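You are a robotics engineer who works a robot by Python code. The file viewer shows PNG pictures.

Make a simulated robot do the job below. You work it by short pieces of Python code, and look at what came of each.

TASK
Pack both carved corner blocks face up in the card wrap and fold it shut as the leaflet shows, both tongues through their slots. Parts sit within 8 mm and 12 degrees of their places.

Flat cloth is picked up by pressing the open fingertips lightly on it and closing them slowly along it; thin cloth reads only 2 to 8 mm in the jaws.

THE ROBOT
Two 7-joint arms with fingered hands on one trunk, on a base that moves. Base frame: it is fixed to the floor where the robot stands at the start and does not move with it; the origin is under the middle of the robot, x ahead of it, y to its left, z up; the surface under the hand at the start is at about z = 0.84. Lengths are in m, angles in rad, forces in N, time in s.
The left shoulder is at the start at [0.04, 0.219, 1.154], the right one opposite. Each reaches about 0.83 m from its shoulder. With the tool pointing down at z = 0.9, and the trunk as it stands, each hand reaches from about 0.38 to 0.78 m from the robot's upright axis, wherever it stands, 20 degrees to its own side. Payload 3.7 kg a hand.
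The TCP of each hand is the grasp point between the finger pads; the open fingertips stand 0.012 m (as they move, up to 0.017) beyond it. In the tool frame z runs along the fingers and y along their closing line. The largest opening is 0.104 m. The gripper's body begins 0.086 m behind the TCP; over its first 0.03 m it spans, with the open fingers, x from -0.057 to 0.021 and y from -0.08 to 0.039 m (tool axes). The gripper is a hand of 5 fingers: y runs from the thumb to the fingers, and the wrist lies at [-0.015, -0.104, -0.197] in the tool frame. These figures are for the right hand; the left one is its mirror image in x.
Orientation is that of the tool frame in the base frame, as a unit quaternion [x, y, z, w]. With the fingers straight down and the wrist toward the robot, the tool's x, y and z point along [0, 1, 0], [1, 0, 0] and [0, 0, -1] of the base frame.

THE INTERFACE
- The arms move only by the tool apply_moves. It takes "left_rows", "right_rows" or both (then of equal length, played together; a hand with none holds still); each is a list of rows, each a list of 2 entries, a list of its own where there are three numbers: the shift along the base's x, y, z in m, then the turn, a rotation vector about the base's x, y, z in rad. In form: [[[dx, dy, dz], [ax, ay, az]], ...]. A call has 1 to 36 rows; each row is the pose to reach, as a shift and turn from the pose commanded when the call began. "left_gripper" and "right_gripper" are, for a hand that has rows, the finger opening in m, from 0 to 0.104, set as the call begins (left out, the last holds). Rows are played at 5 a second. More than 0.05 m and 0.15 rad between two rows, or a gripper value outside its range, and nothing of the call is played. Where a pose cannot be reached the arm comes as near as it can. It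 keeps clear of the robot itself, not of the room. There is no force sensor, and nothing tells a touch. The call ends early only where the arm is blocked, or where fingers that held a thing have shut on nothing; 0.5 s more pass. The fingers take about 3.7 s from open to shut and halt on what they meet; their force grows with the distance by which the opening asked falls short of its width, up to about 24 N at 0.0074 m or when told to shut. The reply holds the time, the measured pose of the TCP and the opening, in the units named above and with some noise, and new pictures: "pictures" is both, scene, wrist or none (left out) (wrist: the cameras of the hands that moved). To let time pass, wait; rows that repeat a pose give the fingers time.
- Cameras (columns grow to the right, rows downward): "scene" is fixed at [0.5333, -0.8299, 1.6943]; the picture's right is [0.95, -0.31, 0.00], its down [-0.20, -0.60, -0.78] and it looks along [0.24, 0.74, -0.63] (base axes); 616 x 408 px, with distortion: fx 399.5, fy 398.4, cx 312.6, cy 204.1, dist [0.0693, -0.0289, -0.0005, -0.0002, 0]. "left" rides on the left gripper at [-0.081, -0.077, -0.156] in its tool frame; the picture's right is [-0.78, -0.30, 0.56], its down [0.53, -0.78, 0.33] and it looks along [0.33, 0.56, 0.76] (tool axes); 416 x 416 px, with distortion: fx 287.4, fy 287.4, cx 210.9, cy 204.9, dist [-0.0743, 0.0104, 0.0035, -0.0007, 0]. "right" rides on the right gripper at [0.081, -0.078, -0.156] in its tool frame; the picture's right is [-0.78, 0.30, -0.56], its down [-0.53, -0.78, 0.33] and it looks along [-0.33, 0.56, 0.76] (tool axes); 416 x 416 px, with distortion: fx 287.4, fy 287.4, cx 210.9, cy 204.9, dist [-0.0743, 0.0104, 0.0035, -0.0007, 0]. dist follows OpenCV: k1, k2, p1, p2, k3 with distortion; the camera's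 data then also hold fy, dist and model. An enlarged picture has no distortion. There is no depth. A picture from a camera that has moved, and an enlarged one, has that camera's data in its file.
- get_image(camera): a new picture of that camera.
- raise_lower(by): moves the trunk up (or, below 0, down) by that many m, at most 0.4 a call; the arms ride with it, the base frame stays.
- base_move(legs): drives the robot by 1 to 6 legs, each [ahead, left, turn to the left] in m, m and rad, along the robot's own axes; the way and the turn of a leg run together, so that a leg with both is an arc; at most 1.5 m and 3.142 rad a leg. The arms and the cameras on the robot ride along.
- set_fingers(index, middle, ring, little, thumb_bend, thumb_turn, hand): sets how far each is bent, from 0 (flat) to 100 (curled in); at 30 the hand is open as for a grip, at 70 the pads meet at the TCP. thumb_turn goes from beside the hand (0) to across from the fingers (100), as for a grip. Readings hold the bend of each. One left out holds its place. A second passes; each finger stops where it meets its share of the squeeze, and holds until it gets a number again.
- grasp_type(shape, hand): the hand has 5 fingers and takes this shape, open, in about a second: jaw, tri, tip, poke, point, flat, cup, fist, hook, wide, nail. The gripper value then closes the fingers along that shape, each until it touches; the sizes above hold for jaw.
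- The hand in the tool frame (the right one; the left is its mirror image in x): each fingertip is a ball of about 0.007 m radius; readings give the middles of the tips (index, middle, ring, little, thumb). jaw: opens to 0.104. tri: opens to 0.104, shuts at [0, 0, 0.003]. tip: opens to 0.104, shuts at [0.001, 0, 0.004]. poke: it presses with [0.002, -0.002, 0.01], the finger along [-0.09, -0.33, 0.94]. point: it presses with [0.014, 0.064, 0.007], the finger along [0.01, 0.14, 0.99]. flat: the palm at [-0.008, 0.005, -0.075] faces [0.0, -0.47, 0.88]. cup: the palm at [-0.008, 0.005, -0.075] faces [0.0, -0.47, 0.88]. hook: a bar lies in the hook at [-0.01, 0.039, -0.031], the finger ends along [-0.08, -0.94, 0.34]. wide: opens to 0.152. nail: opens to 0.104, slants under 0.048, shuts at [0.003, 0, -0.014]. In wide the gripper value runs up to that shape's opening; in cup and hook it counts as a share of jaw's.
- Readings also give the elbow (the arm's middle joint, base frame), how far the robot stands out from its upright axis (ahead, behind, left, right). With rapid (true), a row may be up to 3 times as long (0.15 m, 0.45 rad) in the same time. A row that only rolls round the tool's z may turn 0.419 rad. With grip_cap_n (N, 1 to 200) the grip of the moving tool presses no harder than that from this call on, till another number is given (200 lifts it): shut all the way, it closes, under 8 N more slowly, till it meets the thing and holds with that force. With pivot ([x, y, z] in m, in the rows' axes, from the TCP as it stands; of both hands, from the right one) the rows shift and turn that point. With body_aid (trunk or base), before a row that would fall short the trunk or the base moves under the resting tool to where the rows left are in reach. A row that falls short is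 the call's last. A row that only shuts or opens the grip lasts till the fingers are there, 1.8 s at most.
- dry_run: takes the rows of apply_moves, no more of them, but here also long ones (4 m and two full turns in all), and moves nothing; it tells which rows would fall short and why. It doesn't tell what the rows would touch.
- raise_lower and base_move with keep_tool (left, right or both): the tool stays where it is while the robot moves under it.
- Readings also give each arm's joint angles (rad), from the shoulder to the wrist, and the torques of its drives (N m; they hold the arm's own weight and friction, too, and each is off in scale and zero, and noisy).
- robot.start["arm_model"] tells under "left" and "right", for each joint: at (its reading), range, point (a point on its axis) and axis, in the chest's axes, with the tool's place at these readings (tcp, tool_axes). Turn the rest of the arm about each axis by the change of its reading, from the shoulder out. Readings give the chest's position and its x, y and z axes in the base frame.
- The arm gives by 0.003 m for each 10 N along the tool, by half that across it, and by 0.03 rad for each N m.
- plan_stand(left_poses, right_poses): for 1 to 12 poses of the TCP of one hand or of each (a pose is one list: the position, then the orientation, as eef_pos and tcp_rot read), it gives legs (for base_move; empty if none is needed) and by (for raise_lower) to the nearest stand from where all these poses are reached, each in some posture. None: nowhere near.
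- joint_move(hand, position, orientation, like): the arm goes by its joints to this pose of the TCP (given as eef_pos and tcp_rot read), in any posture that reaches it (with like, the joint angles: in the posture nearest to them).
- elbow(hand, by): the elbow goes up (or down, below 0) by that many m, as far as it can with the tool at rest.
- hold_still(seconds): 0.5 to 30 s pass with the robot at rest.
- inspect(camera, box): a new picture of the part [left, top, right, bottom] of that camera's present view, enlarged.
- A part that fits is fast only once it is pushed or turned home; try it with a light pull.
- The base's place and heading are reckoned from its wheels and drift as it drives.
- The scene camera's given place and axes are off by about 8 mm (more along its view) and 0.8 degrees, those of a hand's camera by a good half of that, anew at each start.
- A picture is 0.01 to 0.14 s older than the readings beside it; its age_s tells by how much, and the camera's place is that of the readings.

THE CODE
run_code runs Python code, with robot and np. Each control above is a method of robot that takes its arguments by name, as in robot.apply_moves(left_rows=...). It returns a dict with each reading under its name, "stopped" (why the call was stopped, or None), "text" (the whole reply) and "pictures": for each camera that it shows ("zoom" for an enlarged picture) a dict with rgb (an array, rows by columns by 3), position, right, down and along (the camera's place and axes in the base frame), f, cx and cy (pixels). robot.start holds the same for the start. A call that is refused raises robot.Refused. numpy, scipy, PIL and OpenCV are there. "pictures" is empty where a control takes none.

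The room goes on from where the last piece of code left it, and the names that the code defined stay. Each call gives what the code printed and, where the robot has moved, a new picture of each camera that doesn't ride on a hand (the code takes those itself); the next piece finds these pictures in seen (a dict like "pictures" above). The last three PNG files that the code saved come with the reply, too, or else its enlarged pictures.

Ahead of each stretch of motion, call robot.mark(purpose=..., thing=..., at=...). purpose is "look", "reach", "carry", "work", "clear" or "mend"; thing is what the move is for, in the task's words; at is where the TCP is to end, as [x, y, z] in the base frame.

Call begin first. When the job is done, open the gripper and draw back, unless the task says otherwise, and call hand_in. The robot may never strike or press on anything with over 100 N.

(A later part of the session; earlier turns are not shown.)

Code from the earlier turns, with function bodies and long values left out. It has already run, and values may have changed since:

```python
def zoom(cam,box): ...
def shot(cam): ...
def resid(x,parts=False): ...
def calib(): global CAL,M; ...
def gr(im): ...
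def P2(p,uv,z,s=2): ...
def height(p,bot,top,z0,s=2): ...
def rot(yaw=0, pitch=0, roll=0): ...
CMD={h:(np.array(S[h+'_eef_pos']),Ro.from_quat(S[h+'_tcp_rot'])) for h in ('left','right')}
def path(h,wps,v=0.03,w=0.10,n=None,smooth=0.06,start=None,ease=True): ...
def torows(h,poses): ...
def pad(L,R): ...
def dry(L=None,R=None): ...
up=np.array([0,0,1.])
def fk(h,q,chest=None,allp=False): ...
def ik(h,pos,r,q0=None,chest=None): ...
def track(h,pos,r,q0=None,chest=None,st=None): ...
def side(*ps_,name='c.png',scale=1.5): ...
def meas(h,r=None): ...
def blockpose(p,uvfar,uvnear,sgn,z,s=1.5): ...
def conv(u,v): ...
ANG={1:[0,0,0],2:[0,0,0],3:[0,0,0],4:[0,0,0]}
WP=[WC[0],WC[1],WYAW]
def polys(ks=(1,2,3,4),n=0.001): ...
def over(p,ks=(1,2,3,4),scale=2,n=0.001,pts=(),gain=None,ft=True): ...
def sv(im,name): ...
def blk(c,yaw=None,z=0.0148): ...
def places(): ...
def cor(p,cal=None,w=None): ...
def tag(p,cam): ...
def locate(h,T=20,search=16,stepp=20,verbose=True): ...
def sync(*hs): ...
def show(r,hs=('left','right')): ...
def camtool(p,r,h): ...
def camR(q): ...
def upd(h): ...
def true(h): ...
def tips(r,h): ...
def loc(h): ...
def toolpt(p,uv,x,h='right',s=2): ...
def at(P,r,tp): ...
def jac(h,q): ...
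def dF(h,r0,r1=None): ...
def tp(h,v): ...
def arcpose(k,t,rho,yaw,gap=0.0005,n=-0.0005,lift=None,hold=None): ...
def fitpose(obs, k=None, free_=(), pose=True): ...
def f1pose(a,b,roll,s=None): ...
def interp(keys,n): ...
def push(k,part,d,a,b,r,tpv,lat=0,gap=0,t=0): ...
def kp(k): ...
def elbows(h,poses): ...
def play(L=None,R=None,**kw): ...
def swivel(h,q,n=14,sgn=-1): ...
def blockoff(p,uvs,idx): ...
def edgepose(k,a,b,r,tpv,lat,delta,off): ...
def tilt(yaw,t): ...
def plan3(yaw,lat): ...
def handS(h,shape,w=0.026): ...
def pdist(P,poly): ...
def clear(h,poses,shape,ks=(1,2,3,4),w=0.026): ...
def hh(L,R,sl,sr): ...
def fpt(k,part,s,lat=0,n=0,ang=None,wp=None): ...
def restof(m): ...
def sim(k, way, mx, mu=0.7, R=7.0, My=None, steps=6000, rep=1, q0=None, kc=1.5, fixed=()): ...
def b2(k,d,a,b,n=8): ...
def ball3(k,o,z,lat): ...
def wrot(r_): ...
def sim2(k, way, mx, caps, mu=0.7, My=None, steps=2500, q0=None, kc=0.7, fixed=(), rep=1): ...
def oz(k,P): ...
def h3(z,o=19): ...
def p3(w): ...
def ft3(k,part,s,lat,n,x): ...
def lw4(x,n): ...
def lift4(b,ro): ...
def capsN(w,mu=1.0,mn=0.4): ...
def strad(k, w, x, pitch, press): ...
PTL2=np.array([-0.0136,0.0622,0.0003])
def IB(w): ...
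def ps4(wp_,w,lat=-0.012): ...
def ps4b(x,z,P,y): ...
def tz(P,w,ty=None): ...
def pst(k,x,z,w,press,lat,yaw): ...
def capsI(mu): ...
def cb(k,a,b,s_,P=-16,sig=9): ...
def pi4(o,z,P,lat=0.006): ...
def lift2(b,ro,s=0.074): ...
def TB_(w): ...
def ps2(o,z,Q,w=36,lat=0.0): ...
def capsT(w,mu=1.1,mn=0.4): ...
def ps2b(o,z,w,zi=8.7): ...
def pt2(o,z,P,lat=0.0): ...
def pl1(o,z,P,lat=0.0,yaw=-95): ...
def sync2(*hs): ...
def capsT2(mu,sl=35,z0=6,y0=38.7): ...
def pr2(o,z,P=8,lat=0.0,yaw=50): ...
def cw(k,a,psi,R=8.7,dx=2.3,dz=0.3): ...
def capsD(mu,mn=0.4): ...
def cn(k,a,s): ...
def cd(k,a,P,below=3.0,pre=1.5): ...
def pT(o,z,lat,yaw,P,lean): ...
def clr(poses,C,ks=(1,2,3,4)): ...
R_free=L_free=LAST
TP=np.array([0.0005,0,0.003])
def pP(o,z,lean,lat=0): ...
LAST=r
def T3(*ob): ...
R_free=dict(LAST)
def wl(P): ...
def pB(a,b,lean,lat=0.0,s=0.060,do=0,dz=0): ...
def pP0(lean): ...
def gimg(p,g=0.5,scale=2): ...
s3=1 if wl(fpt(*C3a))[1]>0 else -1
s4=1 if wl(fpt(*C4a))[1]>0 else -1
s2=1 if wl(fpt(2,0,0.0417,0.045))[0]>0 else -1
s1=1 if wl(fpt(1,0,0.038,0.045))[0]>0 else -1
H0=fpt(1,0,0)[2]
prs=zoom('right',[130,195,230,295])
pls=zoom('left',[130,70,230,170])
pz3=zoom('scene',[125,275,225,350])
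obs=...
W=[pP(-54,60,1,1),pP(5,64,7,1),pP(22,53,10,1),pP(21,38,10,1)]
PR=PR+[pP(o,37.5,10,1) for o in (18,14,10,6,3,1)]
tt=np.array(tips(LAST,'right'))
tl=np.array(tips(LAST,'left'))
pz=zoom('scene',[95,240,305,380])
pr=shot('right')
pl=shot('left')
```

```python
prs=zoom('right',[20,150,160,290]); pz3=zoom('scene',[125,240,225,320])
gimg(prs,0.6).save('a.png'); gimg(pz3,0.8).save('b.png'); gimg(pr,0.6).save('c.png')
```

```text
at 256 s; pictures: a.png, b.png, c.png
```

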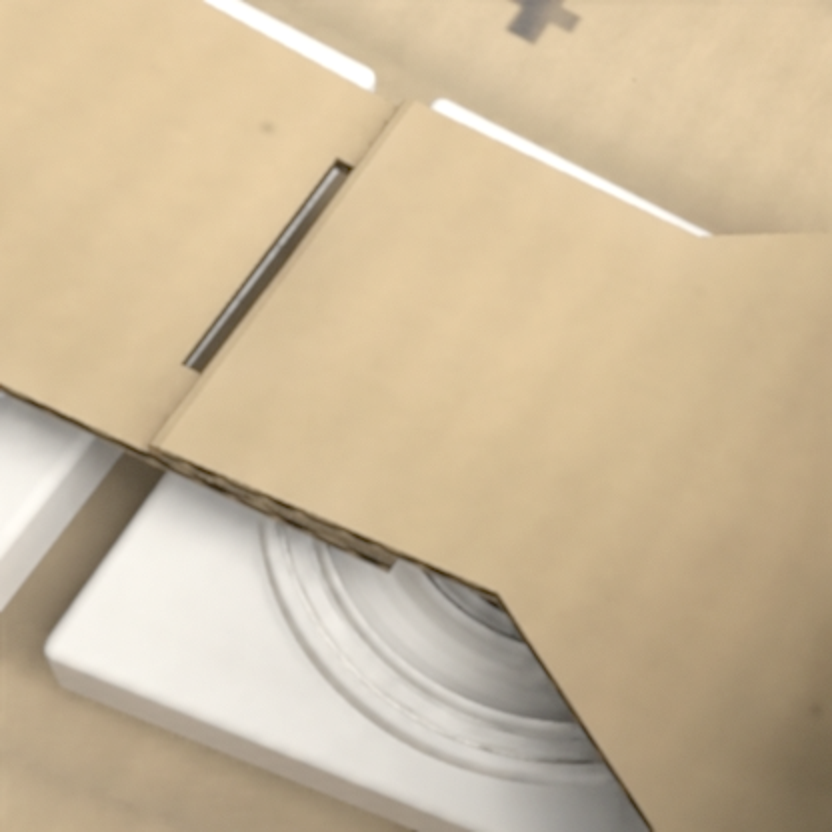

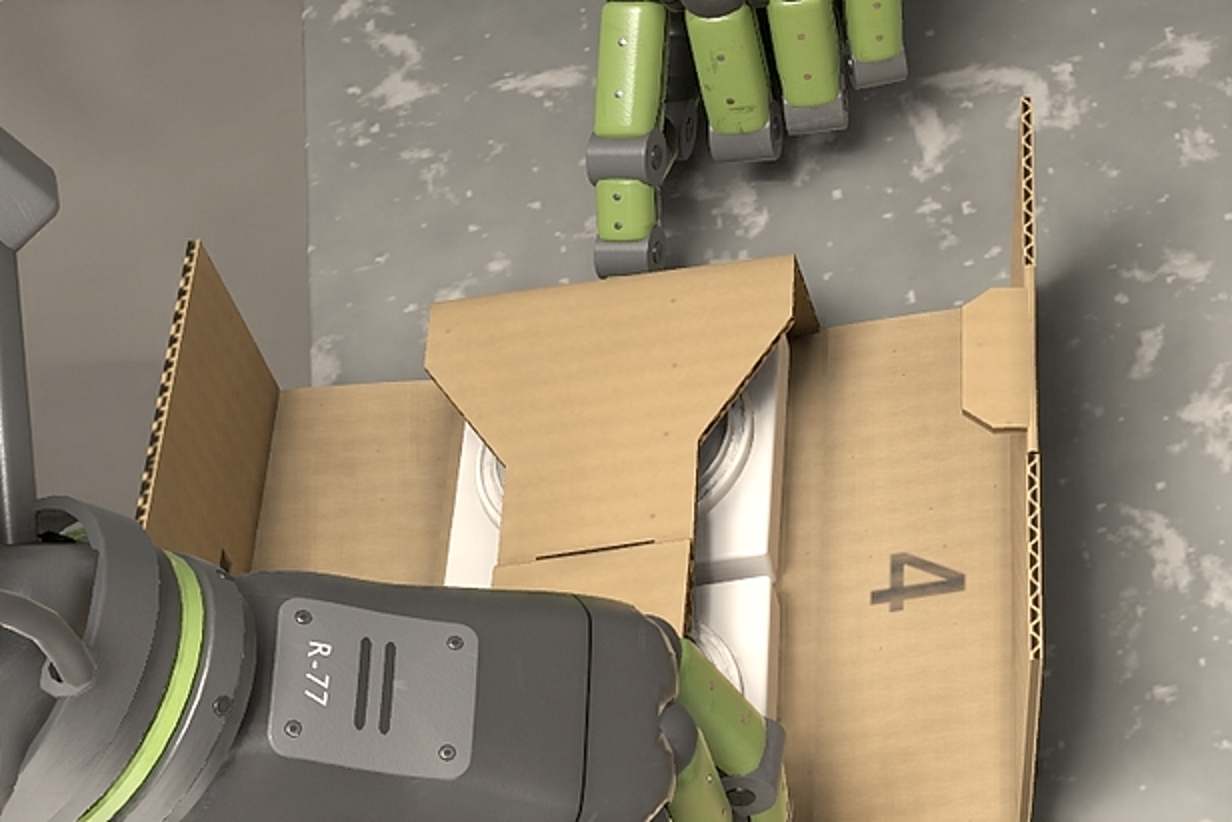

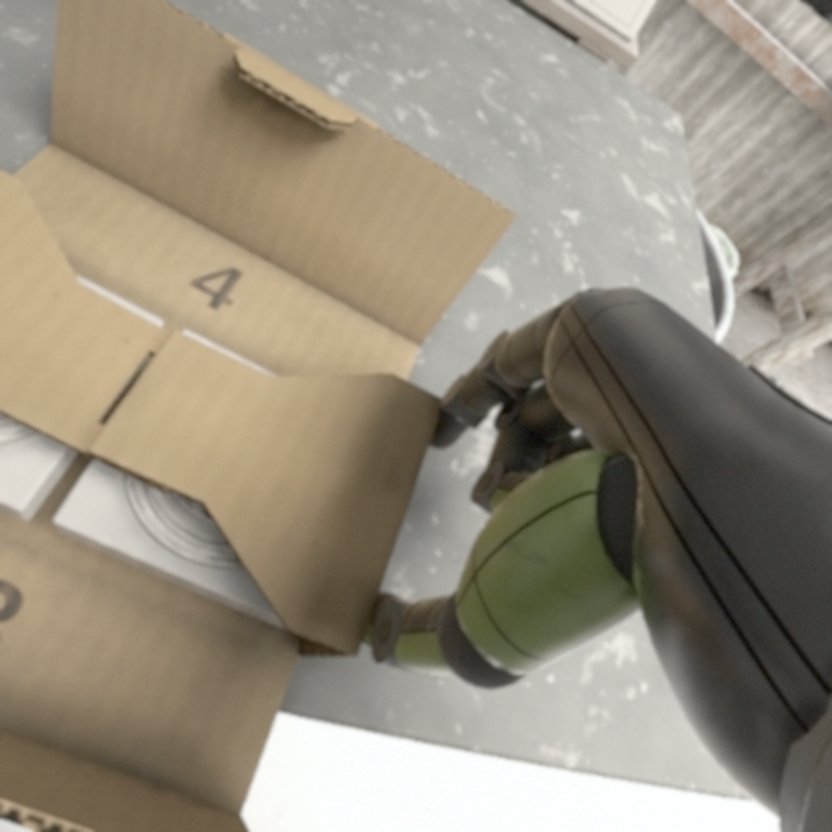

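```python
obs=[(pz3,(193,241),(3,1,0.06,s3*0.0885,0)),(pz3,(281,390),(3,0,0.044,s3*0.0885,0.001)),(pz3,(1026,97),(4,1,0.0785,s4*0.0885,0)),(pz3,(1036,659),(4,1,0.0785,-s4*0.0885,0)),
(pr,(515,213),(4,1,0.0785,-s4*0.0885,0.001)),(pr,(50,144),(4,0,0.047,s4*0.0885,0.001)),(pr,(419,344),(4,0,0.047,-s4*0.0885,0.001)),(pr,(357,655),(2,0,0.0424,-s2*0.045,-0.0007)),(pr,(241,815),(3,0,0.044,-s3*0.0885,0.001)),
(prs,(710,236),(2,1,0.0547,s2*0.023,-0.001)),(prs,(500,593),(2,1,0.0547,-s2*0.023,-0.001)),(pz3,(690,539),(2,1,0.0892,s2*0.023,-0.001)),(pz3,(494,567),(2,1,0.0892,-s2*0.023,-0.001))]
fitpose(obs,2,(0,1))
fitpose([(pz3,(793,255),(1,0,0.0387,s1*0.045,-0.0007)),(pz3,(432,304),(1,0,0.0387,-s1*0.045,-0.0007)),(prs,(182,365),(1,1,0.0842,-s1*0.0139,-0.001)),(prs,(338,160),(1,1,0.0842,s1*0.0139,-0.001)),(pz3,(698,442),(1,1,0.0553,s1*0.023,-0.001))],1,(0,1),pose=False)
print('root',wl(fpt(2,1,0.0887)),'tongue tip',wl(fpt(2,2,0.016)),'slot',wl(fpt(1,1,0.0842)),wl(fpt(1,1,0.091)),'tip1',wl(fpt(1,1,0.1105)))
print('blocks',wl(T3((prs,376,74),(pz3,772,553))),wl(T3((prs,440,99),(pz3,773,576))),wl(P2(prs,(44,652),H0+0.016)))
```

```text
WP [ 0.4118 -0.1201 -7.3338] ang [ 81. 103.  88.] res [-0.4 -0.6 -0.7 -0.5 -0.7 -0.8 -1.4 -0.8  1.2  0.1  0.8 -0.8  0.9  0.4  0.4 -0.8 -0.1 -1.4 -0.6 -0.2  0.5 -0.7 -0.5  0.3 -0.6  0.3]
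WP [ 0.4118 -0.1201 -7.3338] ang [100.9  83.5   0. ] res [-0.4 -0.3 -0.3 -0.6  0.4 -0.1  0.2  0.1 -0.4  0.2]
root [ 0.  -6.5 35. ] tongue tip [-0.  -7.1 19. ] slot [-0.  -2.6 30.8] [-0.  -9.4 30.3] tip1 [  0.  -28.9  28.8]
blocks [37.9  5.8 11.7] [38.6 -2.3 12.5] [-40.8  -4.3  16. ]
at 256 s; pictures: none, as the robot has not moved
```

```python
np.set_printoptions(linewidth=200)
for nm in ['C70','I70','T70','PINR','PTR2']:
    print(nm, globals()[nm])
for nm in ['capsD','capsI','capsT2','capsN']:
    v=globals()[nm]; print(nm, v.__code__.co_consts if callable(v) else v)
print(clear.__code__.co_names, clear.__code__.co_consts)
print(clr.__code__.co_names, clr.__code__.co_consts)
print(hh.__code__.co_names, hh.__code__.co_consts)
print([ (j['range']) for j in robot.start['arm_model']['right']['joints']] if 'joints' in robot.start['arm_model']['right'] else robot.start['arm_model']['right'])
print(rot(0,30,0).as_matrix(), rot(0,0,30).as_matrix())
```

```text
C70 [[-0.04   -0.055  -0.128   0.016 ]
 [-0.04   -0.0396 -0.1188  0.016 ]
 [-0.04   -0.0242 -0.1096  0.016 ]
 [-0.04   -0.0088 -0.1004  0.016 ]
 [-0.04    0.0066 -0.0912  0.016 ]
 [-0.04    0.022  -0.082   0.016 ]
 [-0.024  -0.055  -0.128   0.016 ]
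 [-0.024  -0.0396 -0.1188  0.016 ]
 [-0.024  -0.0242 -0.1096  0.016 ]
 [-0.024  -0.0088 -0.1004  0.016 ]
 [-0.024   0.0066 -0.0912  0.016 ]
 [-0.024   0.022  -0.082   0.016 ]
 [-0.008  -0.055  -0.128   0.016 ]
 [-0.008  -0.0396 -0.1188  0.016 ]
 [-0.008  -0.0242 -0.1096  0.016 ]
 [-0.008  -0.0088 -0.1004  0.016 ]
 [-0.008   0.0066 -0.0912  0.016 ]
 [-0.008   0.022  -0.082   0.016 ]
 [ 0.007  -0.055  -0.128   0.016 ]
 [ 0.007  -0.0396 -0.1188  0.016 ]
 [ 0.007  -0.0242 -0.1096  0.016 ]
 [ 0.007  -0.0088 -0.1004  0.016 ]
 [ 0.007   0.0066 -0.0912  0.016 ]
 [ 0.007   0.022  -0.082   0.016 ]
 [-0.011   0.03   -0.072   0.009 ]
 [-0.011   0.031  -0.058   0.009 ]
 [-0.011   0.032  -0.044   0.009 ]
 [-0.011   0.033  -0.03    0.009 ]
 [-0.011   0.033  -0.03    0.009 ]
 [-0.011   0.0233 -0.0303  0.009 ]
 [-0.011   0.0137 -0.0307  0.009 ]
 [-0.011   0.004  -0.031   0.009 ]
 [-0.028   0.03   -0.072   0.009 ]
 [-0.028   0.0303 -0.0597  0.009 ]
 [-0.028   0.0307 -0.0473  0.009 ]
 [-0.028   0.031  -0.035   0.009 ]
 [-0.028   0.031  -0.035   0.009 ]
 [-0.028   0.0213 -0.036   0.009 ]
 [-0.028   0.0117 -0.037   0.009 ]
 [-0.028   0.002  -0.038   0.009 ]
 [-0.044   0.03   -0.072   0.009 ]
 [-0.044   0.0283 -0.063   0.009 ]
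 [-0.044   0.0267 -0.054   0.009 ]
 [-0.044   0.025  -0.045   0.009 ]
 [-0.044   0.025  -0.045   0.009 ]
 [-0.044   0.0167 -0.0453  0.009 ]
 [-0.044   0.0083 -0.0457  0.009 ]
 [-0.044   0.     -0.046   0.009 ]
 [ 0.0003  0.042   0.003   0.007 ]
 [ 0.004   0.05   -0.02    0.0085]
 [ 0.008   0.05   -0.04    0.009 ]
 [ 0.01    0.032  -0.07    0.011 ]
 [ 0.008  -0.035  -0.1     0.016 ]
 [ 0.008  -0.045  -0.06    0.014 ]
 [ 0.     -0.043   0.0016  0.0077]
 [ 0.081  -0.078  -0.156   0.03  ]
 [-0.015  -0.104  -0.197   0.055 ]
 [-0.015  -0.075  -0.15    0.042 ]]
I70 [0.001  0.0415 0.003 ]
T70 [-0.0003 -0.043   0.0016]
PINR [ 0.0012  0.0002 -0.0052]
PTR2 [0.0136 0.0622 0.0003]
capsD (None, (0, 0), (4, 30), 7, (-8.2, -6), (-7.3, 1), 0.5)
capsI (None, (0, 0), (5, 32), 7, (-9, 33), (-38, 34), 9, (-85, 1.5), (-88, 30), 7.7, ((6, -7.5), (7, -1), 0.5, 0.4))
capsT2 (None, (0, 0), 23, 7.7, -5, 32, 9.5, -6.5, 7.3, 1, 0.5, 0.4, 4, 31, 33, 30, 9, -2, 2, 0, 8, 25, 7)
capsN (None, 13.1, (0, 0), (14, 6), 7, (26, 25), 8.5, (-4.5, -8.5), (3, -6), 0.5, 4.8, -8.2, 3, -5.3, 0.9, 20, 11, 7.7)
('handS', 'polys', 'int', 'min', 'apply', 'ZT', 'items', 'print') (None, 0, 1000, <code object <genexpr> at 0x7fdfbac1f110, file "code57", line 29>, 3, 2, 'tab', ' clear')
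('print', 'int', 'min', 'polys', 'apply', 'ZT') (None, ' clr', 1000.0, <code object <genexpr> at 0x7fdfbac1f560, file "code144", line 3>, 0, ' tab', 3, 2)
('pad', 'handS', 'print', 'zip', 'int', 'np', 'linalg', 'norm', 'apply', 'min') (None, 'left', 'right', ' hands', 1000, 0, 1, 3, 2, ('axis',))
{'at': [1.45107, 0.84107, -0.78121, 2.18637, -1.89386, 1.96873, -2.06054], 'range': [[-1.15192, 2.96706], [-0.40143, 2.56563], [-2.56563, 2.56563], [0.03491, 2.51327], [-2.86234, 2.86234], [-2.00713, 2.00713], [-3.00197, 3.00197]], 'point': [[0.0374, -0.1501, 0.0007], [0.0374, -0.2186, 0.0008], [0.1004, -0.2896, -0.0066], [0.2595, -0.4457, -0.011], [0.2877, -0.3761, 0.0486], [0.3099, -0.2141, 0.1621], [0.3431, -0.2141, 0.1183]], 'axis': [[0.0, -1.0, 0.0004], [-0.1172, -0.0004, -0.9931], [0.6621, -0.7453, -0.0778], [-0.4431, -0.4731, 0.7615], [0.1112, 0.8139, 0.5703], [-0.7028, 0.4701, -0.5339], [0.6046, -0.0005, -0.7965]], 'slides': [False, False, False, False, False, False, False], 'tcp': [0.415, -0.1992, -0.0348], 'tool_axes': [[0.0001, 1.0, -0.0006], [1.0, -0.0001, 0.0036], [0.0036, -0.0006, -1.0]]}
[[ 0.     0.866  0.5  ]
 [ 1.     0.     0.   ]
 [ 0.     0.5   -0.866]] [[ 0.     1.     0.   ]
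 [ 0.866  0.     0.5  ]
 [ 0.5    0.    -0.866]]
at 256 s; pictures: none, as the robot has not moved
```

```python
TPc=np.array([0.001,0,0.0055])
def wp(x,y,z):
    c,s=np.cos(np.radians(WP[2])),np.sin(np.radians(WP[2]))
    return np.array([WP[0]+(c*x-s*y)/1000,WP[1]+(s*x+c*y)/1000,H0+z/1000])
def pG(k,a,b,P,s,y,roll=0):
    sg=s3 if k==3 else s4
    return at(fpt(k,1,s,sg*y/1000,0,ang=[a,b,89]),wrot(rot(0,P,roll)),TPc)
def seq(h,W,v=0.04,w=0.14):
    return path(h,W,v=v,w=w,ease=False)
def qs(h,W):
    q=None; out=[]
    PP=[CMD[h]]+list(W)
    for i in range(len(W)):
        for p in interp([PP[i],PP[i+1]],6) if False else path(h,[PP[i+1]],start=PP[i],ease=False):
            res=track(h,p[0],p[1],q0=q); q=res[0]
        print('  q',np.round(q,2),[np.round(x,3) for x in res[1:]])
W3=[pG(3,7,78,5,0.09,40),pG(3,7,78,5,0.05,40),pG(3,20,88,-12,0.05,40),pG(3,40,86,-26,0.05,40),pG(3,65,80,-38,0.05,40)]
W0=[pP(15,40,10),pP(10,100,5)]
print(dry(None,W0+W3)['text'][:0])
qs('right',W0+W3)
W4=[pG(4,2,77.5,-8,0.11,40),pG(4,2,77.5,-8,0.068,40),pG(4,20,88,12,0.068,40),pG(4,40,86,26,0.068,40),pG(4,65,80,38,0.068,40)]
dry(None,W0+W4); qs('right',W0+W4)
TH=np.array([0,-0.036,0.0055])
def pH(x,y,z,P,yaw=0,roll=0,T=None): return at(wp(x,y,z),wrot(rot(yaw,P,roll)),TH if T is None else T)
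WH=[pH(-110,30,90,25),pH(-102,30,0,25),pH(-95,30,17,25),pH(-72,30,36,25)]
dry(None,W0+WH); qs('right',W0+WH)
```

```text
right hand would fall short: row 3, 4 (row 3: joint 4 at its end (1 is at the shoulder); short by 0.119 m and 0.087 rad; another posture of the arm reaches the last pose; with body_aid the robot looks for a place from which the rows are in reach)
right fingertips at the last pose, as now bent (base frame): [[0.422, -0.085, 0.888], [0.422, -0.092, 0.952], [0.422, -0.109, 0.96], [0.423, -0.121, 0.967], [0.368, -0.079, 0.931]]

  q [ 0.34  1.   -0.5   2.38  0.62 -1.43  1.12] [np.float64(0.0), np.float64(0.0)]
  q [ 0.6   0.92 -0.53  2.42  0.73 -1.75  1.1 ] [np.float64(0.0), np.float64(0.0)]
  q [ 2.02  0.22 -2.03  2.48  1.09 -1.56  2.43] [np.float64(8.6), np.float64(2.5)]
  q [ 1.93  0.18 -2.17  2.48  0.91 -1.56  2.53] [np.float64(3.7), np.float64(0.9)]
  q [ 1.99  0.41 -2.12  2.32  1.19 -1.23  2.1 ] [np.float64(0.0), np.float64(0.0)]
  q [ 1.96  0.48 -2.08  2.08  1.53 -1.15  1.68] [np.float64(0.0), np.float64(0.0)]
  q [ 1.87  0.48 -2.03  1.8   1.79 -1.22  1.35] [np.float64(0.0), np.float64(0.0)]
every row is in reach
right fingertips at the last pose, as now bent (base frame): [[0.458, -0.09, 0.944], [0.395, -0.088, 0.96], [0.386, -0.104, 0.964], [0.378, -0.115, 0.969], [0.402, -0.083, 0.901]]
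  q [ 0.34  1.   -0.5   2.38  0.62 -1.43  1.12] [np.float64(0.0), np.float64(0.0)]
  q [ 0.6   0.92 -0.53  2.42  0.73 -1.75  1.1 ] [np.float64(0.0), np.float64(0.0)]
  q [ 1.06  0.34 -0.84  1.71  0.61 -1.87  0.97] [np.float64(0.0), np.float64(0.0)]
  q [ 0.98  0.37 -0.88  1.73  0.56 -1.8   1.  ] [np.float64(0.0), np.float64(0.0)]
  q [ 0.88  0.46 -1.02  2.11  0.22 -1.81  1.18] [np.float64(0.0), np.float64(0.0)]
  q [ 0.82  0.5  -1.2   2.28 -0.13 -1.83  1.28] [np.float64(0.0), np.float64(0.0)]
  q [ 0.75  0.5  -1.42  2.35 -0.51 -1.87  1.35] [np.float64(0.0), np.float64(0.0)]
right hand would fall short: row 3, 4, 5, 6 (row 3: joint 4 at its end (1 is at the shoulder); short by 0.124 m and 0.367 rad; another posture of the arm reaches the last pose; with body_aid the robot looks for a place from which the rows are in reach)
right fingertips at the last pose, as now bent (base frame): [[0.41, -0.093, 0.906], [0.352, -0.092, 0.936], [0.344, -0.108, 0.942], [0.338, -0.119, 0.947], [0.346, -0.085, 0.877]]
  q [ 0.34  1.   -0.5   2.38  0.62 -1.43  1.12] [np.float64(0.0), np.float64(0.0)]
  q [ 0.6   0.92 -0.53  2.42  0.73 -1.75  1.1 ] [np.float64(0.0), np.float64(0.0)]
  q [ 1.89  0.01 -2.13  2.48  0.88 -1.98  2.67] [np.float64(18.4), np.float64(5.0)]
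  q [ 1.7  -0.03 -2.46  2.43  0.53 -1.95  2.82] [np.float64(0.0), np.float64(0.0)]
  q [ 1.76 -0.   -2.42  2.45  0.56 -1.92  2.79] [np.float64(0.0), np.float64(0.0)]
  q [ 1.85  0.06 -2.4   2.45  0.57 -1.82  2.72] [np.float64(0.0), np.float64(0.0)]
at 256 s; pictures: scene
```

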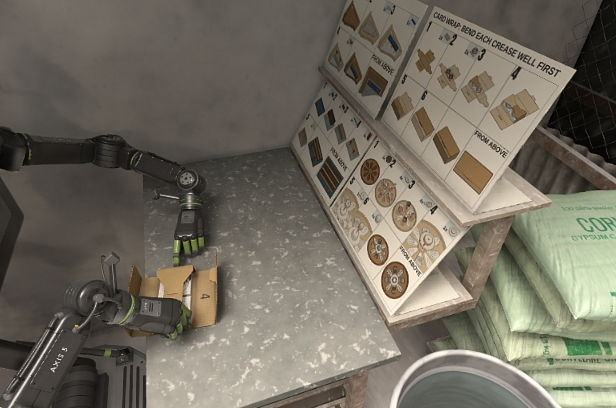

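```python
WP_now=list(WP)
WP[:]=[0.455,-0.132,4.0]
W0=[pP(-55,42,0),pP(-55,90,0)]
for y in (30,0):
    W3=[pG(3,7,78,5,0.08,y),pG(3,7,78,5,0.05,y),pG(3,20,88,-12,0.05,y),pG(3,40,86,-26,0.05,y),pG(3,55,82,-34,0.05,y),pG(3,70,78,-40,0.05,y)]
    print(y); dry(None,W0+W3); qs('right',W0+W3)
W4=[pG(4,2,77.5,-8,0.11,35),pG(4,2,77.5,-8,0.068,35),pG(4,20,88,12,0.068,35),pG(4,40,86,26,0.068,35),pG(4,60,80,36,0.068,35)]
WH=[pH(-100,0,100,28),pH(-90,0,22,28),pH(-56,0,37,28)]
dry(None,W0+W3+W4+WH); qs('right',W0+W4+WH)
def pL4(x,y,z,P=20,yaw=-93,roll=0): return at(wp(x,y,z),wrot(rot(yaw,P,roll)),PTL2)
WL=[pl1(10,50,20),pl1(8,40,20),pL4(105,110,45),pL4(105,5,16),pL4(56,5,40)]
dry(WL,None); qs('left',WL); 
WP[:]=WP_now
```

```text
30
right hand would fall short: row 3 (row 3: joint 4 at its end (1 is at the shoulder); short by 0.016 m and 0.017 rad; another posture of the arm reaches the last pose; with body_aid the robot looks for a place from which the rows are in reach)
right fingertips at the last pose, as now bent (base frame): [[0.463, -0.106, 0.886], [0.466, -0.112, 0.95], [0.47, -0.129, 0.958], [0.474, -0.141, 0.965], [0.41, -0.11, 0.932]]
  q [ 0.67  0.71 -0.76  2.16  0.54 -1.6   0.87] [np.float64(0.0), np.float64(0.0)]
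  q [ 0.78  0.69 -0.71  2.19  0.64 -1.73  0.87] [np.float64(0.0), np.float64(0.0)]
  q [ 1.2   0.7  -1.36  2.48  0.67 -1.8   1.51] [np.float64(11.7), np.float64(3.0)]
  q [ 1.66  0.68 -1.98  2.48  0.64 -1.49  1.88] [np.float64(7.0), np.float64(1.5)]
  q [ 1.74  0.7  -1.89  2.26  1.09 -1.31  1.58] [np.float64(0.0), np.float64(0.0)]
  q [ 1.74  0.64 -1.84  1.97  1.45 -1.3   1.28] [np.float64(0.0), np.float64(0.0)]
  q [ 1.71  0.58 -1.82  1.77  1.61 -1.36  1.11] [np.float64(0.0), np.float64(0.0)]
  q [ 1.68  0.51 -1.81  1.59  1.71 -1.42  0.98] [np.float64(0.0), np.float64(0.0)]
0
right hand would fall short: row 3, 4 (row 3: joint 4 at its end (1 is at the shoulder); short by 0.02 m and 0.017 rad; another posture of the arm reaches the last pose; with body_aid the robot looks for a place from which the rows are in reach)
right fingertips at the last pose, as now bent (base frame): [[0.465, -0.136, 0.886], [0.468, -0.142, 0.95], [0.472, -0.159, 0.958], [0.476, -0.171, 0.965], [0.412, -0.14, 0.932]]
  q [ 0.67  0.71 -0.76  2.16  0.54 -1.6   0.87] [np.float64(0.0), np.float64(0.0)]
  q [ 0.78  0.69 -0.71  2.19  0.64 -1.73  0.87] [np.float64(0.0), np.float64(0.0)]
  q [ 1.49  0.86 -1.63  2.48  0.78 -1.55  1.57] [np.float64(16.3), np.float64(4.2)]
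  q [ 1.92  0.7  -2.26  2.48  0.65 -1.27  1.95] [np.float64(12.0), np.float64(2.7)]
  q [ 2.02  0.71 -2.22  2.28  1.13 -1.06  1.62] [np.float64(0.0), np.float64(0.0)]
  q [ 2.    0.64 -2.17  1.99  1.57 -1.07  1.23] [np.float64(0.0), np.float64(0.0)]
  q [ 1.94  0.58 -2.13  1.79  1.77 -1.15  1.03] [np.float64(0.0), np.float64(0.0)]
  q [ 1.87  0.52 -2.1   1.61  1.89 -1.23  0.88] [np.float64(0.0), np.float64(0.0)]
right hand would fall short: row 3, 4, 14, 15 (row 3: joint 4 at its end (1 is at the shoulder); short by 0.02 m and 0.017 rad; another posture of the arm reaches the last pose; with body_aid the robot looks for a place from which the rows are in reach)
right fingertips at the last pose, as now bent (base frame): [[0.464, -0.135, 0.91], [0.406, -0.146, 0.937], [0.4, -0.163, 0.943], [0.396, -0.175, 0.948], [0.401, -0.14, 0.878]]
  q [ 0.67  0.71 -0.76  2.16  0.54 -1.6   0.87] [np.float64(0.0), np.float64(0.0)]
  q [ 0.78  0.69 -0.71  2.19  0.64 -1.73  0.87] [np.float64(0.0), np.float64(0.0)]
  q [ 1.1   0.31 -0.82  1.54  0.66 -1.72  0.71] [np.float64(0.0), np.float64(0.0)]
  q [ 1.01  0.34 -0.84  1.57  0.62 -1.65  0.73] [np.float64(0.0), np.float64(0.0)]
  q [ 0.84  0.49 -0.89  2.01  0.32 -1.56  0.92] [np.float64(0.0), np.float64(0.0)]
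  q [ 0.69  0.58 -0.96  2.22 -0.01 -1.48  1.04] [np.float64(0.0), np.float64(0.0)]
  q [ 0.56  0.63 -1.04  2.33 -0.31 -1.41  1.14] [np.float64(0.0), np.float64(0.0)]
  q [ 1.95  0.54 -2.27  2.48  0.41 -1.54  2.15] [np.float64(42.7), np.float64(6.6)]
  q [ 1.69  0.57 -2.48  2.48 -0.08 -1.66  2.26] [np.float64(3.5), np.float64(0.2)]
  q [ 1.78  0.6  -2.44  2.43  0.01 -1.53  2.22] [np.float64(0.0), np.float64(0.0)]
every row is in reach
left fingertips at the last pose, as now bent (base frame): [[0.51, -0.124, 0.879], [0.533, -0.041, 0.911], [0.549, -0.036, 0.915], [0.561, -0.035, 0.919], [0.507, -0.087, 0.895]]
  q [ 1.05  0.65 -1.25  1.56  1.98 -0.9  -1.05] [np.float64(0.0), np.float64(0.0)]
  q [ 1.03  0.64 -1.25  1.54  1.98 -0.89 -1.07] [np.float64(0.0), np.float64(0.0)]
  q [ 1.13  0.43 -1.18  1.    2.08 -1.11 -1.32] [np.float64(0.0), np.float64(0.0)]
  q [ 1.14  0.15 -1.22  0.76  2.04 -1.02 -1.34] [np.float64(0.0), np.float64(0.0)]
  q [ 1.12  0.32 -1.28  1.18  1.96 -0.88 -1.08] [np.float64(0.0), np.float64(0.0)]
at 256 s; pictures: scene
```

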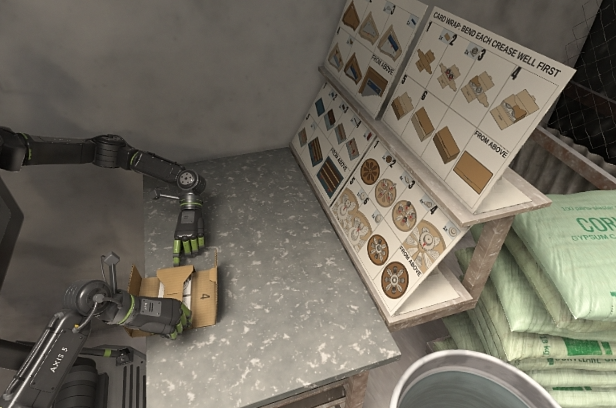

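```python
def q4s(h,W):
    q=None; out=[]
    PP=[CMD[h]]+list(W)
    for i in range(len(W)):
        for p in path(h,[PP[i+1]],start=PP[i],ease=False):
            res=track(h,p[0],p[1],q0=q); q=res[0]
        out.append('%.2f/%.2f%s'%(q[3],q[5],'!%d'%res[1] if res[1]>0.5 else ''))
    return ' '.join(out)
for X in (0.47,0.485,0.495):
  for yw in (0,5):
    WP[:]=[X,-0.125,yw]
    W0=[pP(-55,42,0),pP(-55,90,0)]
    y=35
    W3=[pG(3,7,78,-4,0.08,y),pG(3,7,78,-2,0.05,y),pG(3,70,78,-40,0.05,y)]
    W4=[pG(4,2,77.5,-8,0.11,35),pG(4,2,77.5,-8,0.068,35),pG(4,60,80,36,0.068,35)]
    WH=[pH(-75,20,100,12),pH(-92,20,22,18),pH(-56,20,37,28)]
    WL=[pl1(10,50,20),pL4(105,110,45,yaw=-90),pL4(103,25,16,yaw=-90),pL4(56,25,40,yaw=-90)]
    print(X,yw,'R3',q4s('right',W0+W3),'| R4,H',q4s('right',W4+WH),'| L',q4s('left',WL))
WP[:]=WP_now
```

```text
0.47 0 R3 2.11/-1.65 2.14/-1.77 2.37/-1.98 2.37/-1.89 1.50/-1.96 | R4,H 1.45/-1.70 1.48/-1.64 2.25/-1.49 2.37/-1.91 2.39/-1.67 2.35/-1.56 | L 1.37/-1.04 0.76/-1.20 0.60/-1.11 1.08/-0.96
0.47 5 R3 2.09/-1.58 2.12/-1.71 2.40/-1.98 2.40/-1.88 1.50/-1.98 | R4,H 1.45/-1.67 1.49/-1.61 2.28/-1.37 2.39/-1.81 2.41/-1.56 2.37/-1.44 | L 1.52/-0.91 1.02/-1.06 0.85/-0.97 1.23/-0.84
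0.485 0 R3 2.05/-1.63 2.08/-1.75 2.32/-1.98 2.32/-1.89 1.42/-1.98 | R4,H 1.37/-1.67 1.40/-1.61 2.20/-1.45 2.32/-1.87 2.34/-1.64 2.30/-1.52 | L 1.29/-1.07 0.58/-1.26 0.32/-1.19 0.98/-1.00
0.485 5 R3 2.04/-1.56 2.06/-1.68 2.35/-1.98 2.35/-1.87 1.43/-1.98 | R4,H 1.37/-1.64 1.41/-1.58 2.23/-1.33 2.34/-1.78 2.36/-1.53 2.32/-1.40 | L 1.44/-0.94 0.90/-1.10 0.71/-1.02 1.14/-0.88
0.495 0 R3 2.01/-1.61 2.04/-1.73 2.29/-1.98 2.29/-1.89 1.37/-1.98 | R4,H 1.31/-1.64 1.35/-1.58 2.17/-1.43 2.29/-1.84 2.31/-1.62 2.27/-1.50 | L 1.23/-1.09 0.41/-1.31 0.13/-1.23!3 0.90/-1.02
0.495 5 R3 2.00/-1.55 2.02/-1.67 2.31/-1.98 2.31/-1.87 1.37/-1.98 | R4,H 1.32/-1.62 1.35/-1.56 2.20/-1.31 2.30/-1.75 2.33/-1.51 2.29/-1.38 | L 1.39/-0.97 0.81/-1.13 0.59/-1.06 1.07/-0.91
at 256 s; pictures: none, as the robot has not moved
```

```python
WP[:]=[0.4114,-0.1215,-7.3]
W=[pP(21,42,10,1),pP(16,62,7,1),pP(-45,63,1,1),pP(-66,56,0,1.5),pP(-67,40,0,1.5)]
PR=path('right',W,v=0.02)
PL=path('left',[pl1(16,14,20),pl1(16,52,20)],n=len(PR))
robot.mark(purpose='reach',thing='the card wrap (neck of flap 2), to slide it back to its place',at=[float(v) for v in W[-1][0]])
r=play(PL,PR)
tt=np.array(tips(LAST,'right')); print(wl(tt[0]),wl(tt[4]),LAST['right_width'])
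pz=zoom('scene',[95,240,305,380]); pr=shot('right'); pl=shot('left')
pls=zoom('left',[130,90,230,190])
sv(over(pz,(1,2,3,4)),'a.png'); sv(over(pr,(1,2,3,4)),'b.png'); gimg(pls,0.45).save('c.png')
```

```text
left t 259.0 [0.4511 0.0369 0.8712] err mm [0.7 0.5 0.6] deg [ 0.1 -0.2 -0.6] w 0.0 q [1.063, 0.604, -1.211, 1.464, 2.063, -1.119, -1.234] tq [13.61, 3.1, 5.35, 4.65, 0.86, 0.29, 0.12]
right t 259.0 [ 0.4092 -0.1451  0.8822] err mm [-0.9 -1.6 -0.4] deg [-0.  -0.1 -0. ] w 0.053 q [0.641, 0.623, -0.841, 2.306, 0.365, -1.861, 1.129] tq [6.57, 1.52, 2.68, 3.74, -0.73, 0.46, -0.05]
 elbows [0.2799, 0.3829, 1.0289] [0.2099, -0.3932, 0.9512]
[ 34.8 -23.3  38.2] [-34.  -24.2  38.9] 0.053
at 259 s; pictures: scene, a.png, b.png, c.png
```

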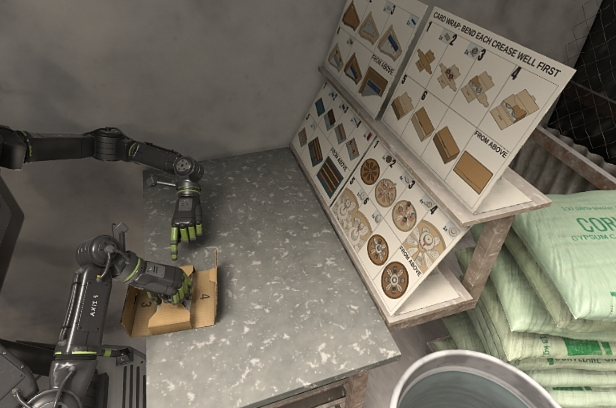

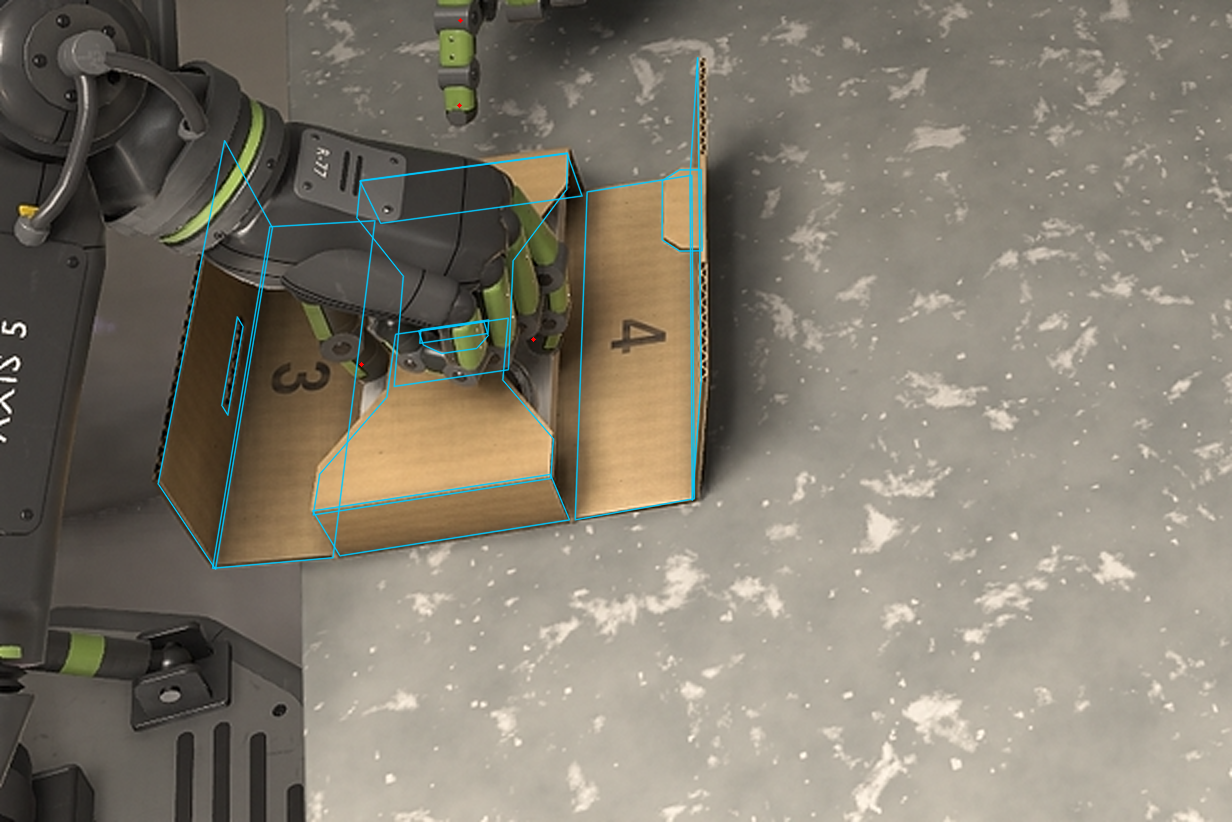

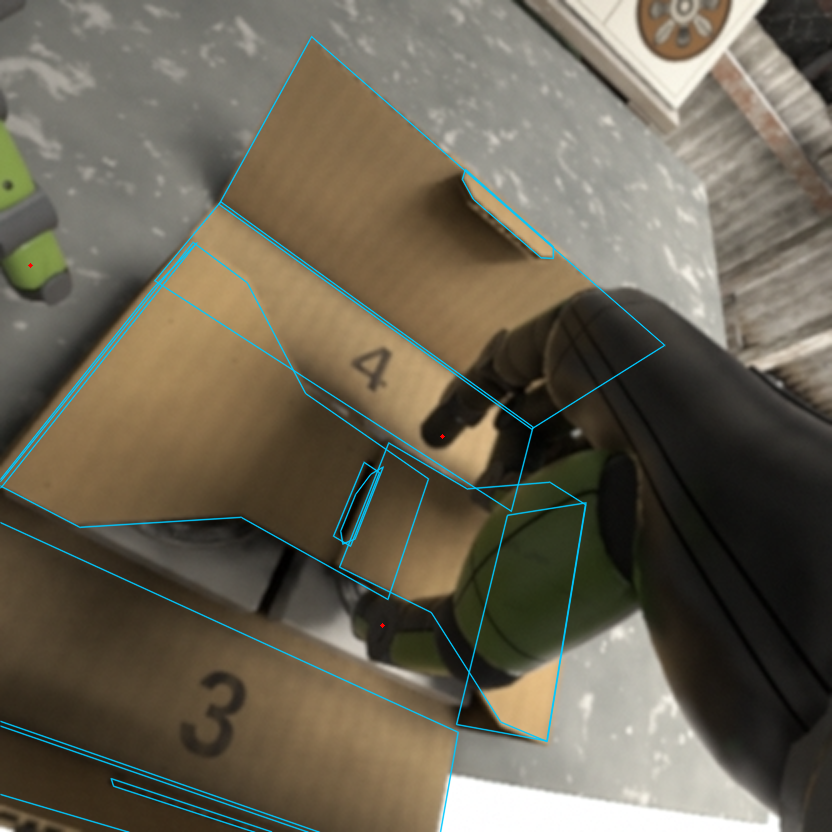

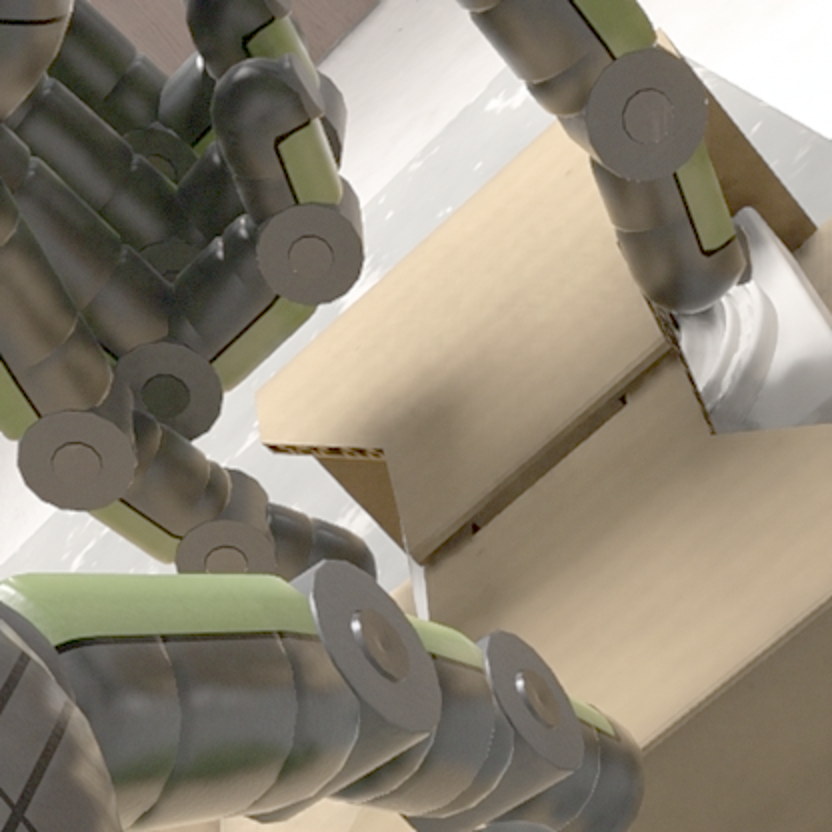

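```python
WA=np.array(WP,float); WB=np.array([0.480,-0.130,3.5])
W=[];WL=[]
for f in np.linspace(0.1,1,10):
    WP[:]=list(WA+(WB-WA)*f); W.append(pP(-67,39.5,0,1.5)); WL.append(pl1(16-6*f,52,20))
robot.mark(purpose='carry',thing='the card wrap (slide it back to its place)',at=[float(v) for v in W[-1][0]])
WP[:]=list(WA)
r=play(None,[pP(-67,39.5,0,1.5)]*5,rg=0.036,grip_cap_n=7)
assert LAST['right_width']>0.039 and not LAST['stopped']
PR=path('right',W,v=0.009); PL=path('left',WL,n=len(PR))
r=play(PL,PR)
WP[:]=list(WB)
pz=zoom('scene',[125,240,335,380]); pr=shot('right'); pl=shot('left')
sv(over(pz,(1,2,3,4)),'a.png'); sv(over(pr,(1,2,3,4)),'b.png'); sv(over(pl,(1,2,3)),'c.png')
```

```text
right t 261.0 [ 0.4089 -0.1451  0.8824] err mm [-1.2 -1.6  0.3] deg [-0.  -0.1 -0. ] w 0.0402 q [0.641, 0.623, -0.841, 2.306, 0.365, -1.861, 1.129] tq [6.67, 1.09, 2.75, 3.44, -0.87, 0.62, -0.03]
 elbows [0.2799, 0.3829, 1.0289] [0.2099, -0.3932, 0.9512]
left t 263.6 [0.4897 0.0271 0.8708] err mm [0.6 0.6 0.2] deg [-0.2 -0.1 -0.7] w 0.0 q [1.084, 0.581, -1.229, 1.417, 2.018, -0.979, -1.122] tq [14.2, 2.27, 5.36, 4.42, 0.88, 0.32, 0.06]
right t 263.6 [ 0.481  -0.1529  0.8813] err mm [-1.9 -1.  -0.8] deg [-0.3 -0.2 -0.2] w 0.0398 q [0.738, 0.651, -0.803, 2.053, 0.525, -1.585, 0.86] tq [7.85, 1.32, 3.24, 3.03, -0.97, 0.87, -0.01]
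 elbows [0.2864, 0.378, 1.0333] [0.2249, -0.3991, 0.9724]
at 264 s; pictures: scene, a.png, b.png, c.png
```

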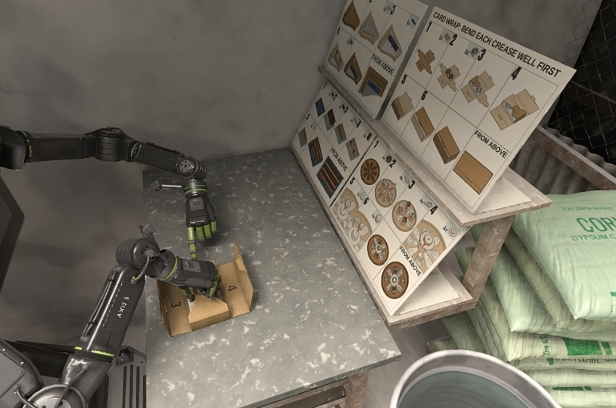

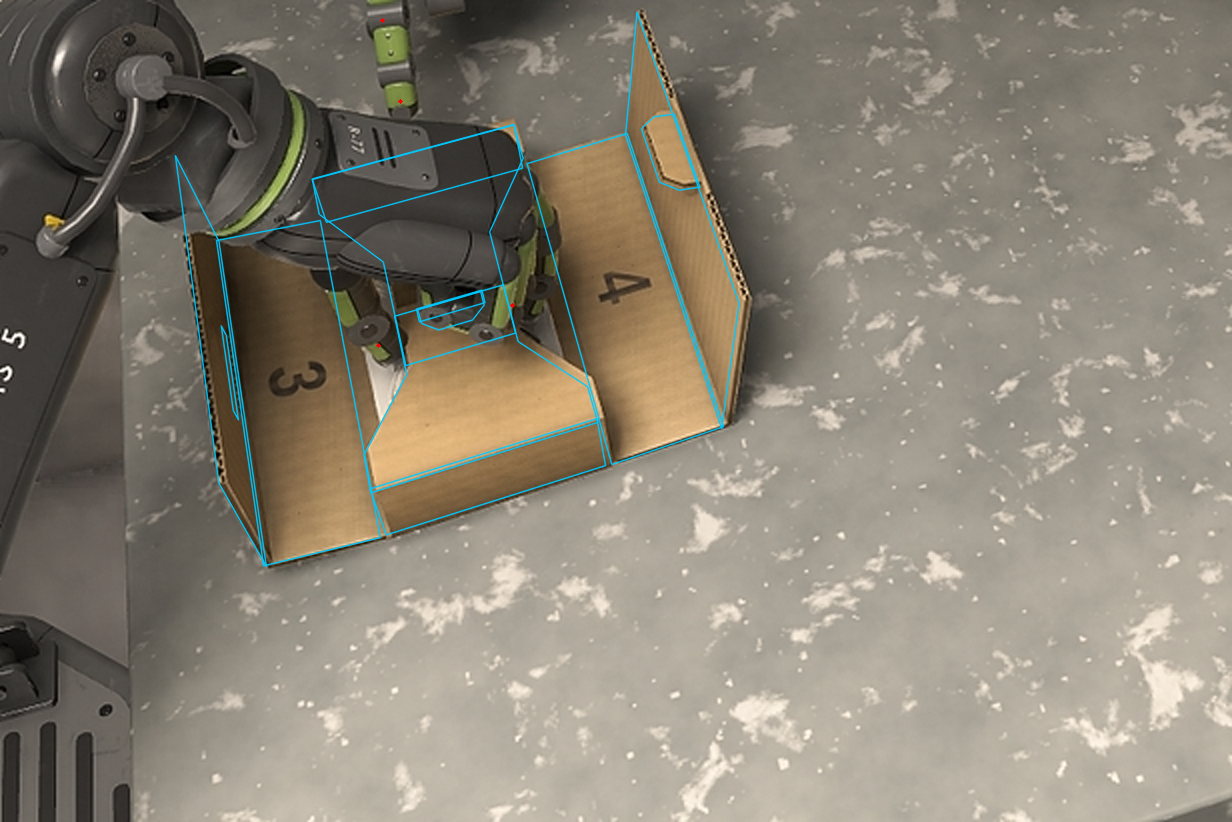

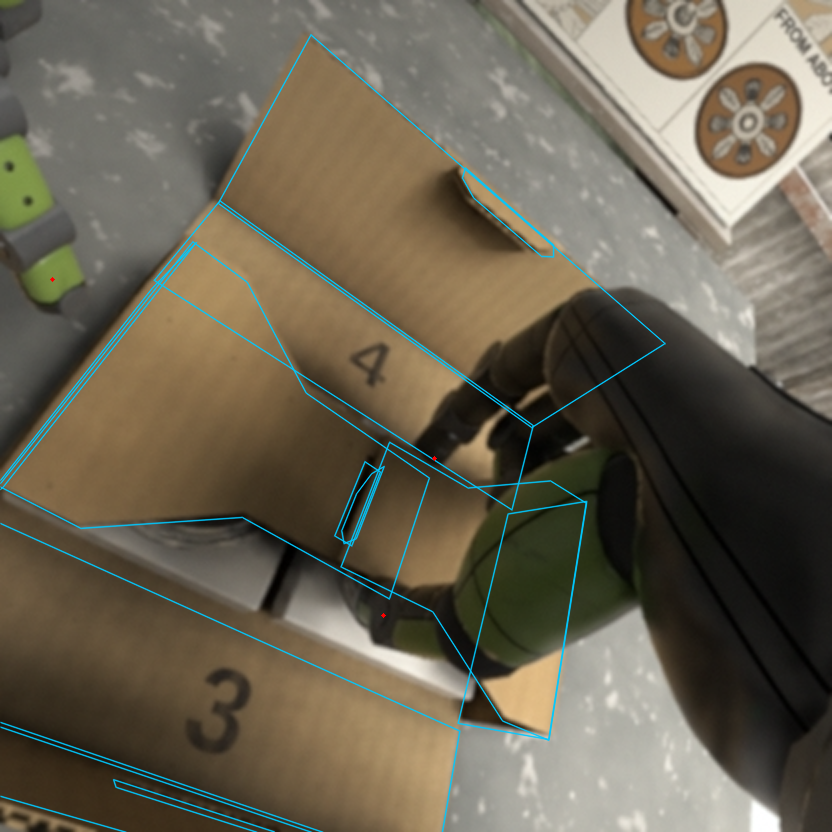

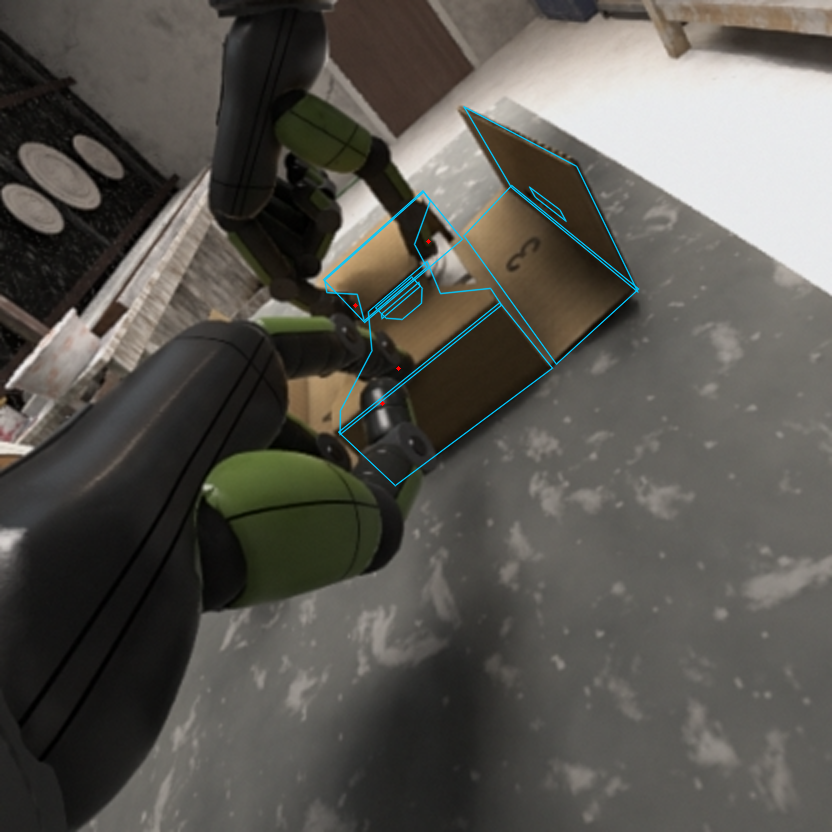

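```python
ANG[1]=[98,83,0]; ANG[2]=[80.5,101.5,88]
pa=pG(3,7,78,-3,0.078,35)
robot.mark(purpose='reach',thing='flap 3 of the card wrap (left finger holds the box down)',at=[float(v) for v in pG(3,7,78,0,0.05,35)[0]])
c0=CMD['right']
r=play([CMD['left'],pl1(8,52,20,s1*0.001),pl1(3,52,20,s1*0.004)],[c0,c0,(c0[0]+up*0.002,c0[1])],rg=0.052)
W=[pP(-70,70,0,0),pG(3,7,78,-3,0.088,25),pa]
W[1]=(W[1][0]+np.array([0.025,0,0]),W[1][1])
PR=path('right',W,v=0.02)
PL=path('left',[pl1(-6,50,20,s1*0.008),pl1(-7,45,20,s1*0.008),pl1(-7,37.5,20,s1*0.008)],n=len(PR))
print(len(PR)); dry(PL,PR); hh(PL[-1:],PR[-1:],'point','tip')
L_free=dict(LAST)
r=play(PL[:3],PR[:3]) if False else play(PL,PR)
pz=zoom('scene',[125,240,335,380]); pr=shot('right'); pl=shot('left')
print(dF('left',L_free))
sv(over(pz,(1,2,3,4)),'a.png'); sv(over(pr,(1,2,3,4)),'b.png'); sv(over(pl,(1,2,3)),'c.png')
```

```text
left t 265.3 [0.4948 0.0192 0.8705] err mm [ 1.3 -0.5 -0.1] deg [-0.2 -0.1 -0.8] w 0.0 q [1.091, 0.559, -1.229, 1.395, 2.014, -0.981, -1.121] tq [13.97, 3.28, 5.15, 4.93, 0.69, 0.47, 0.16]
right t 265.3 [ 0.4818 -0.1529  0.8826] err mm [-1.1 -1.  -1.5] deg [-0.1 -0.2 -0.2] w 0.0522 q [0.738, 0.649, -0.801, 2.056, 0.525, -1.588, 0.862] tq [8.29, 1.32, 3.39, 3.94, -0.56, 0.59, -0.06]
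 elbows [0.2903, 0.373, 1.0323] [0.2249, -0.3991, 0.9724]
10
every row is in reach
left fingertips at the last pose, as now bent (base frame): [[0.483, -0.051, 0.878], [0.509, 0.033, 0.909], [0.525, 0.037, 0.913], [0.537, 0.038, 0.916], [0.481, -0.012, 0.893]]
right fingertips at the last pose, as now bent (base frame): [[0.415, -0.103, 0.921], [0.381, -0.112, 0.975], [0.379, -0.129, 0.984], [0.379, -0.14, 0.99], [0.348, -0.106, 0.926]]
 hands [86]
left t 267.8 [0.501  0.01   0.8605] err mm [2.9 0.  4.4] deg [-0.9 -0.1 -0.7] w 0.0 q [1.07, 0.515, -1.222, 1.337, 2.016, -0.974, -1.159] tq [11.03, 2.12, 2.8, 3.87, -0.3, -0.06, -0.04]
right t 267.8 [ 0.3783 -0.1018  0.9277] err mm [-1.1  0.3 -0.6] deg [-0.2 -0.1 -0.4] w 0.0522 q [0.967, 0.627, -1.044, 2.379, 0.686, -1.895, 1.267] tq [6.97, 0.52, 3.18, 2.09, -0.61, 0.43, -0.12]
 elbows [0.2924, 0.3612, 1.027] [0.2636, -0.3908, 1.0133]
[0.2 1.4 7.4]
at 268 s; pictures: scene, a.png, b.png, c.png
```

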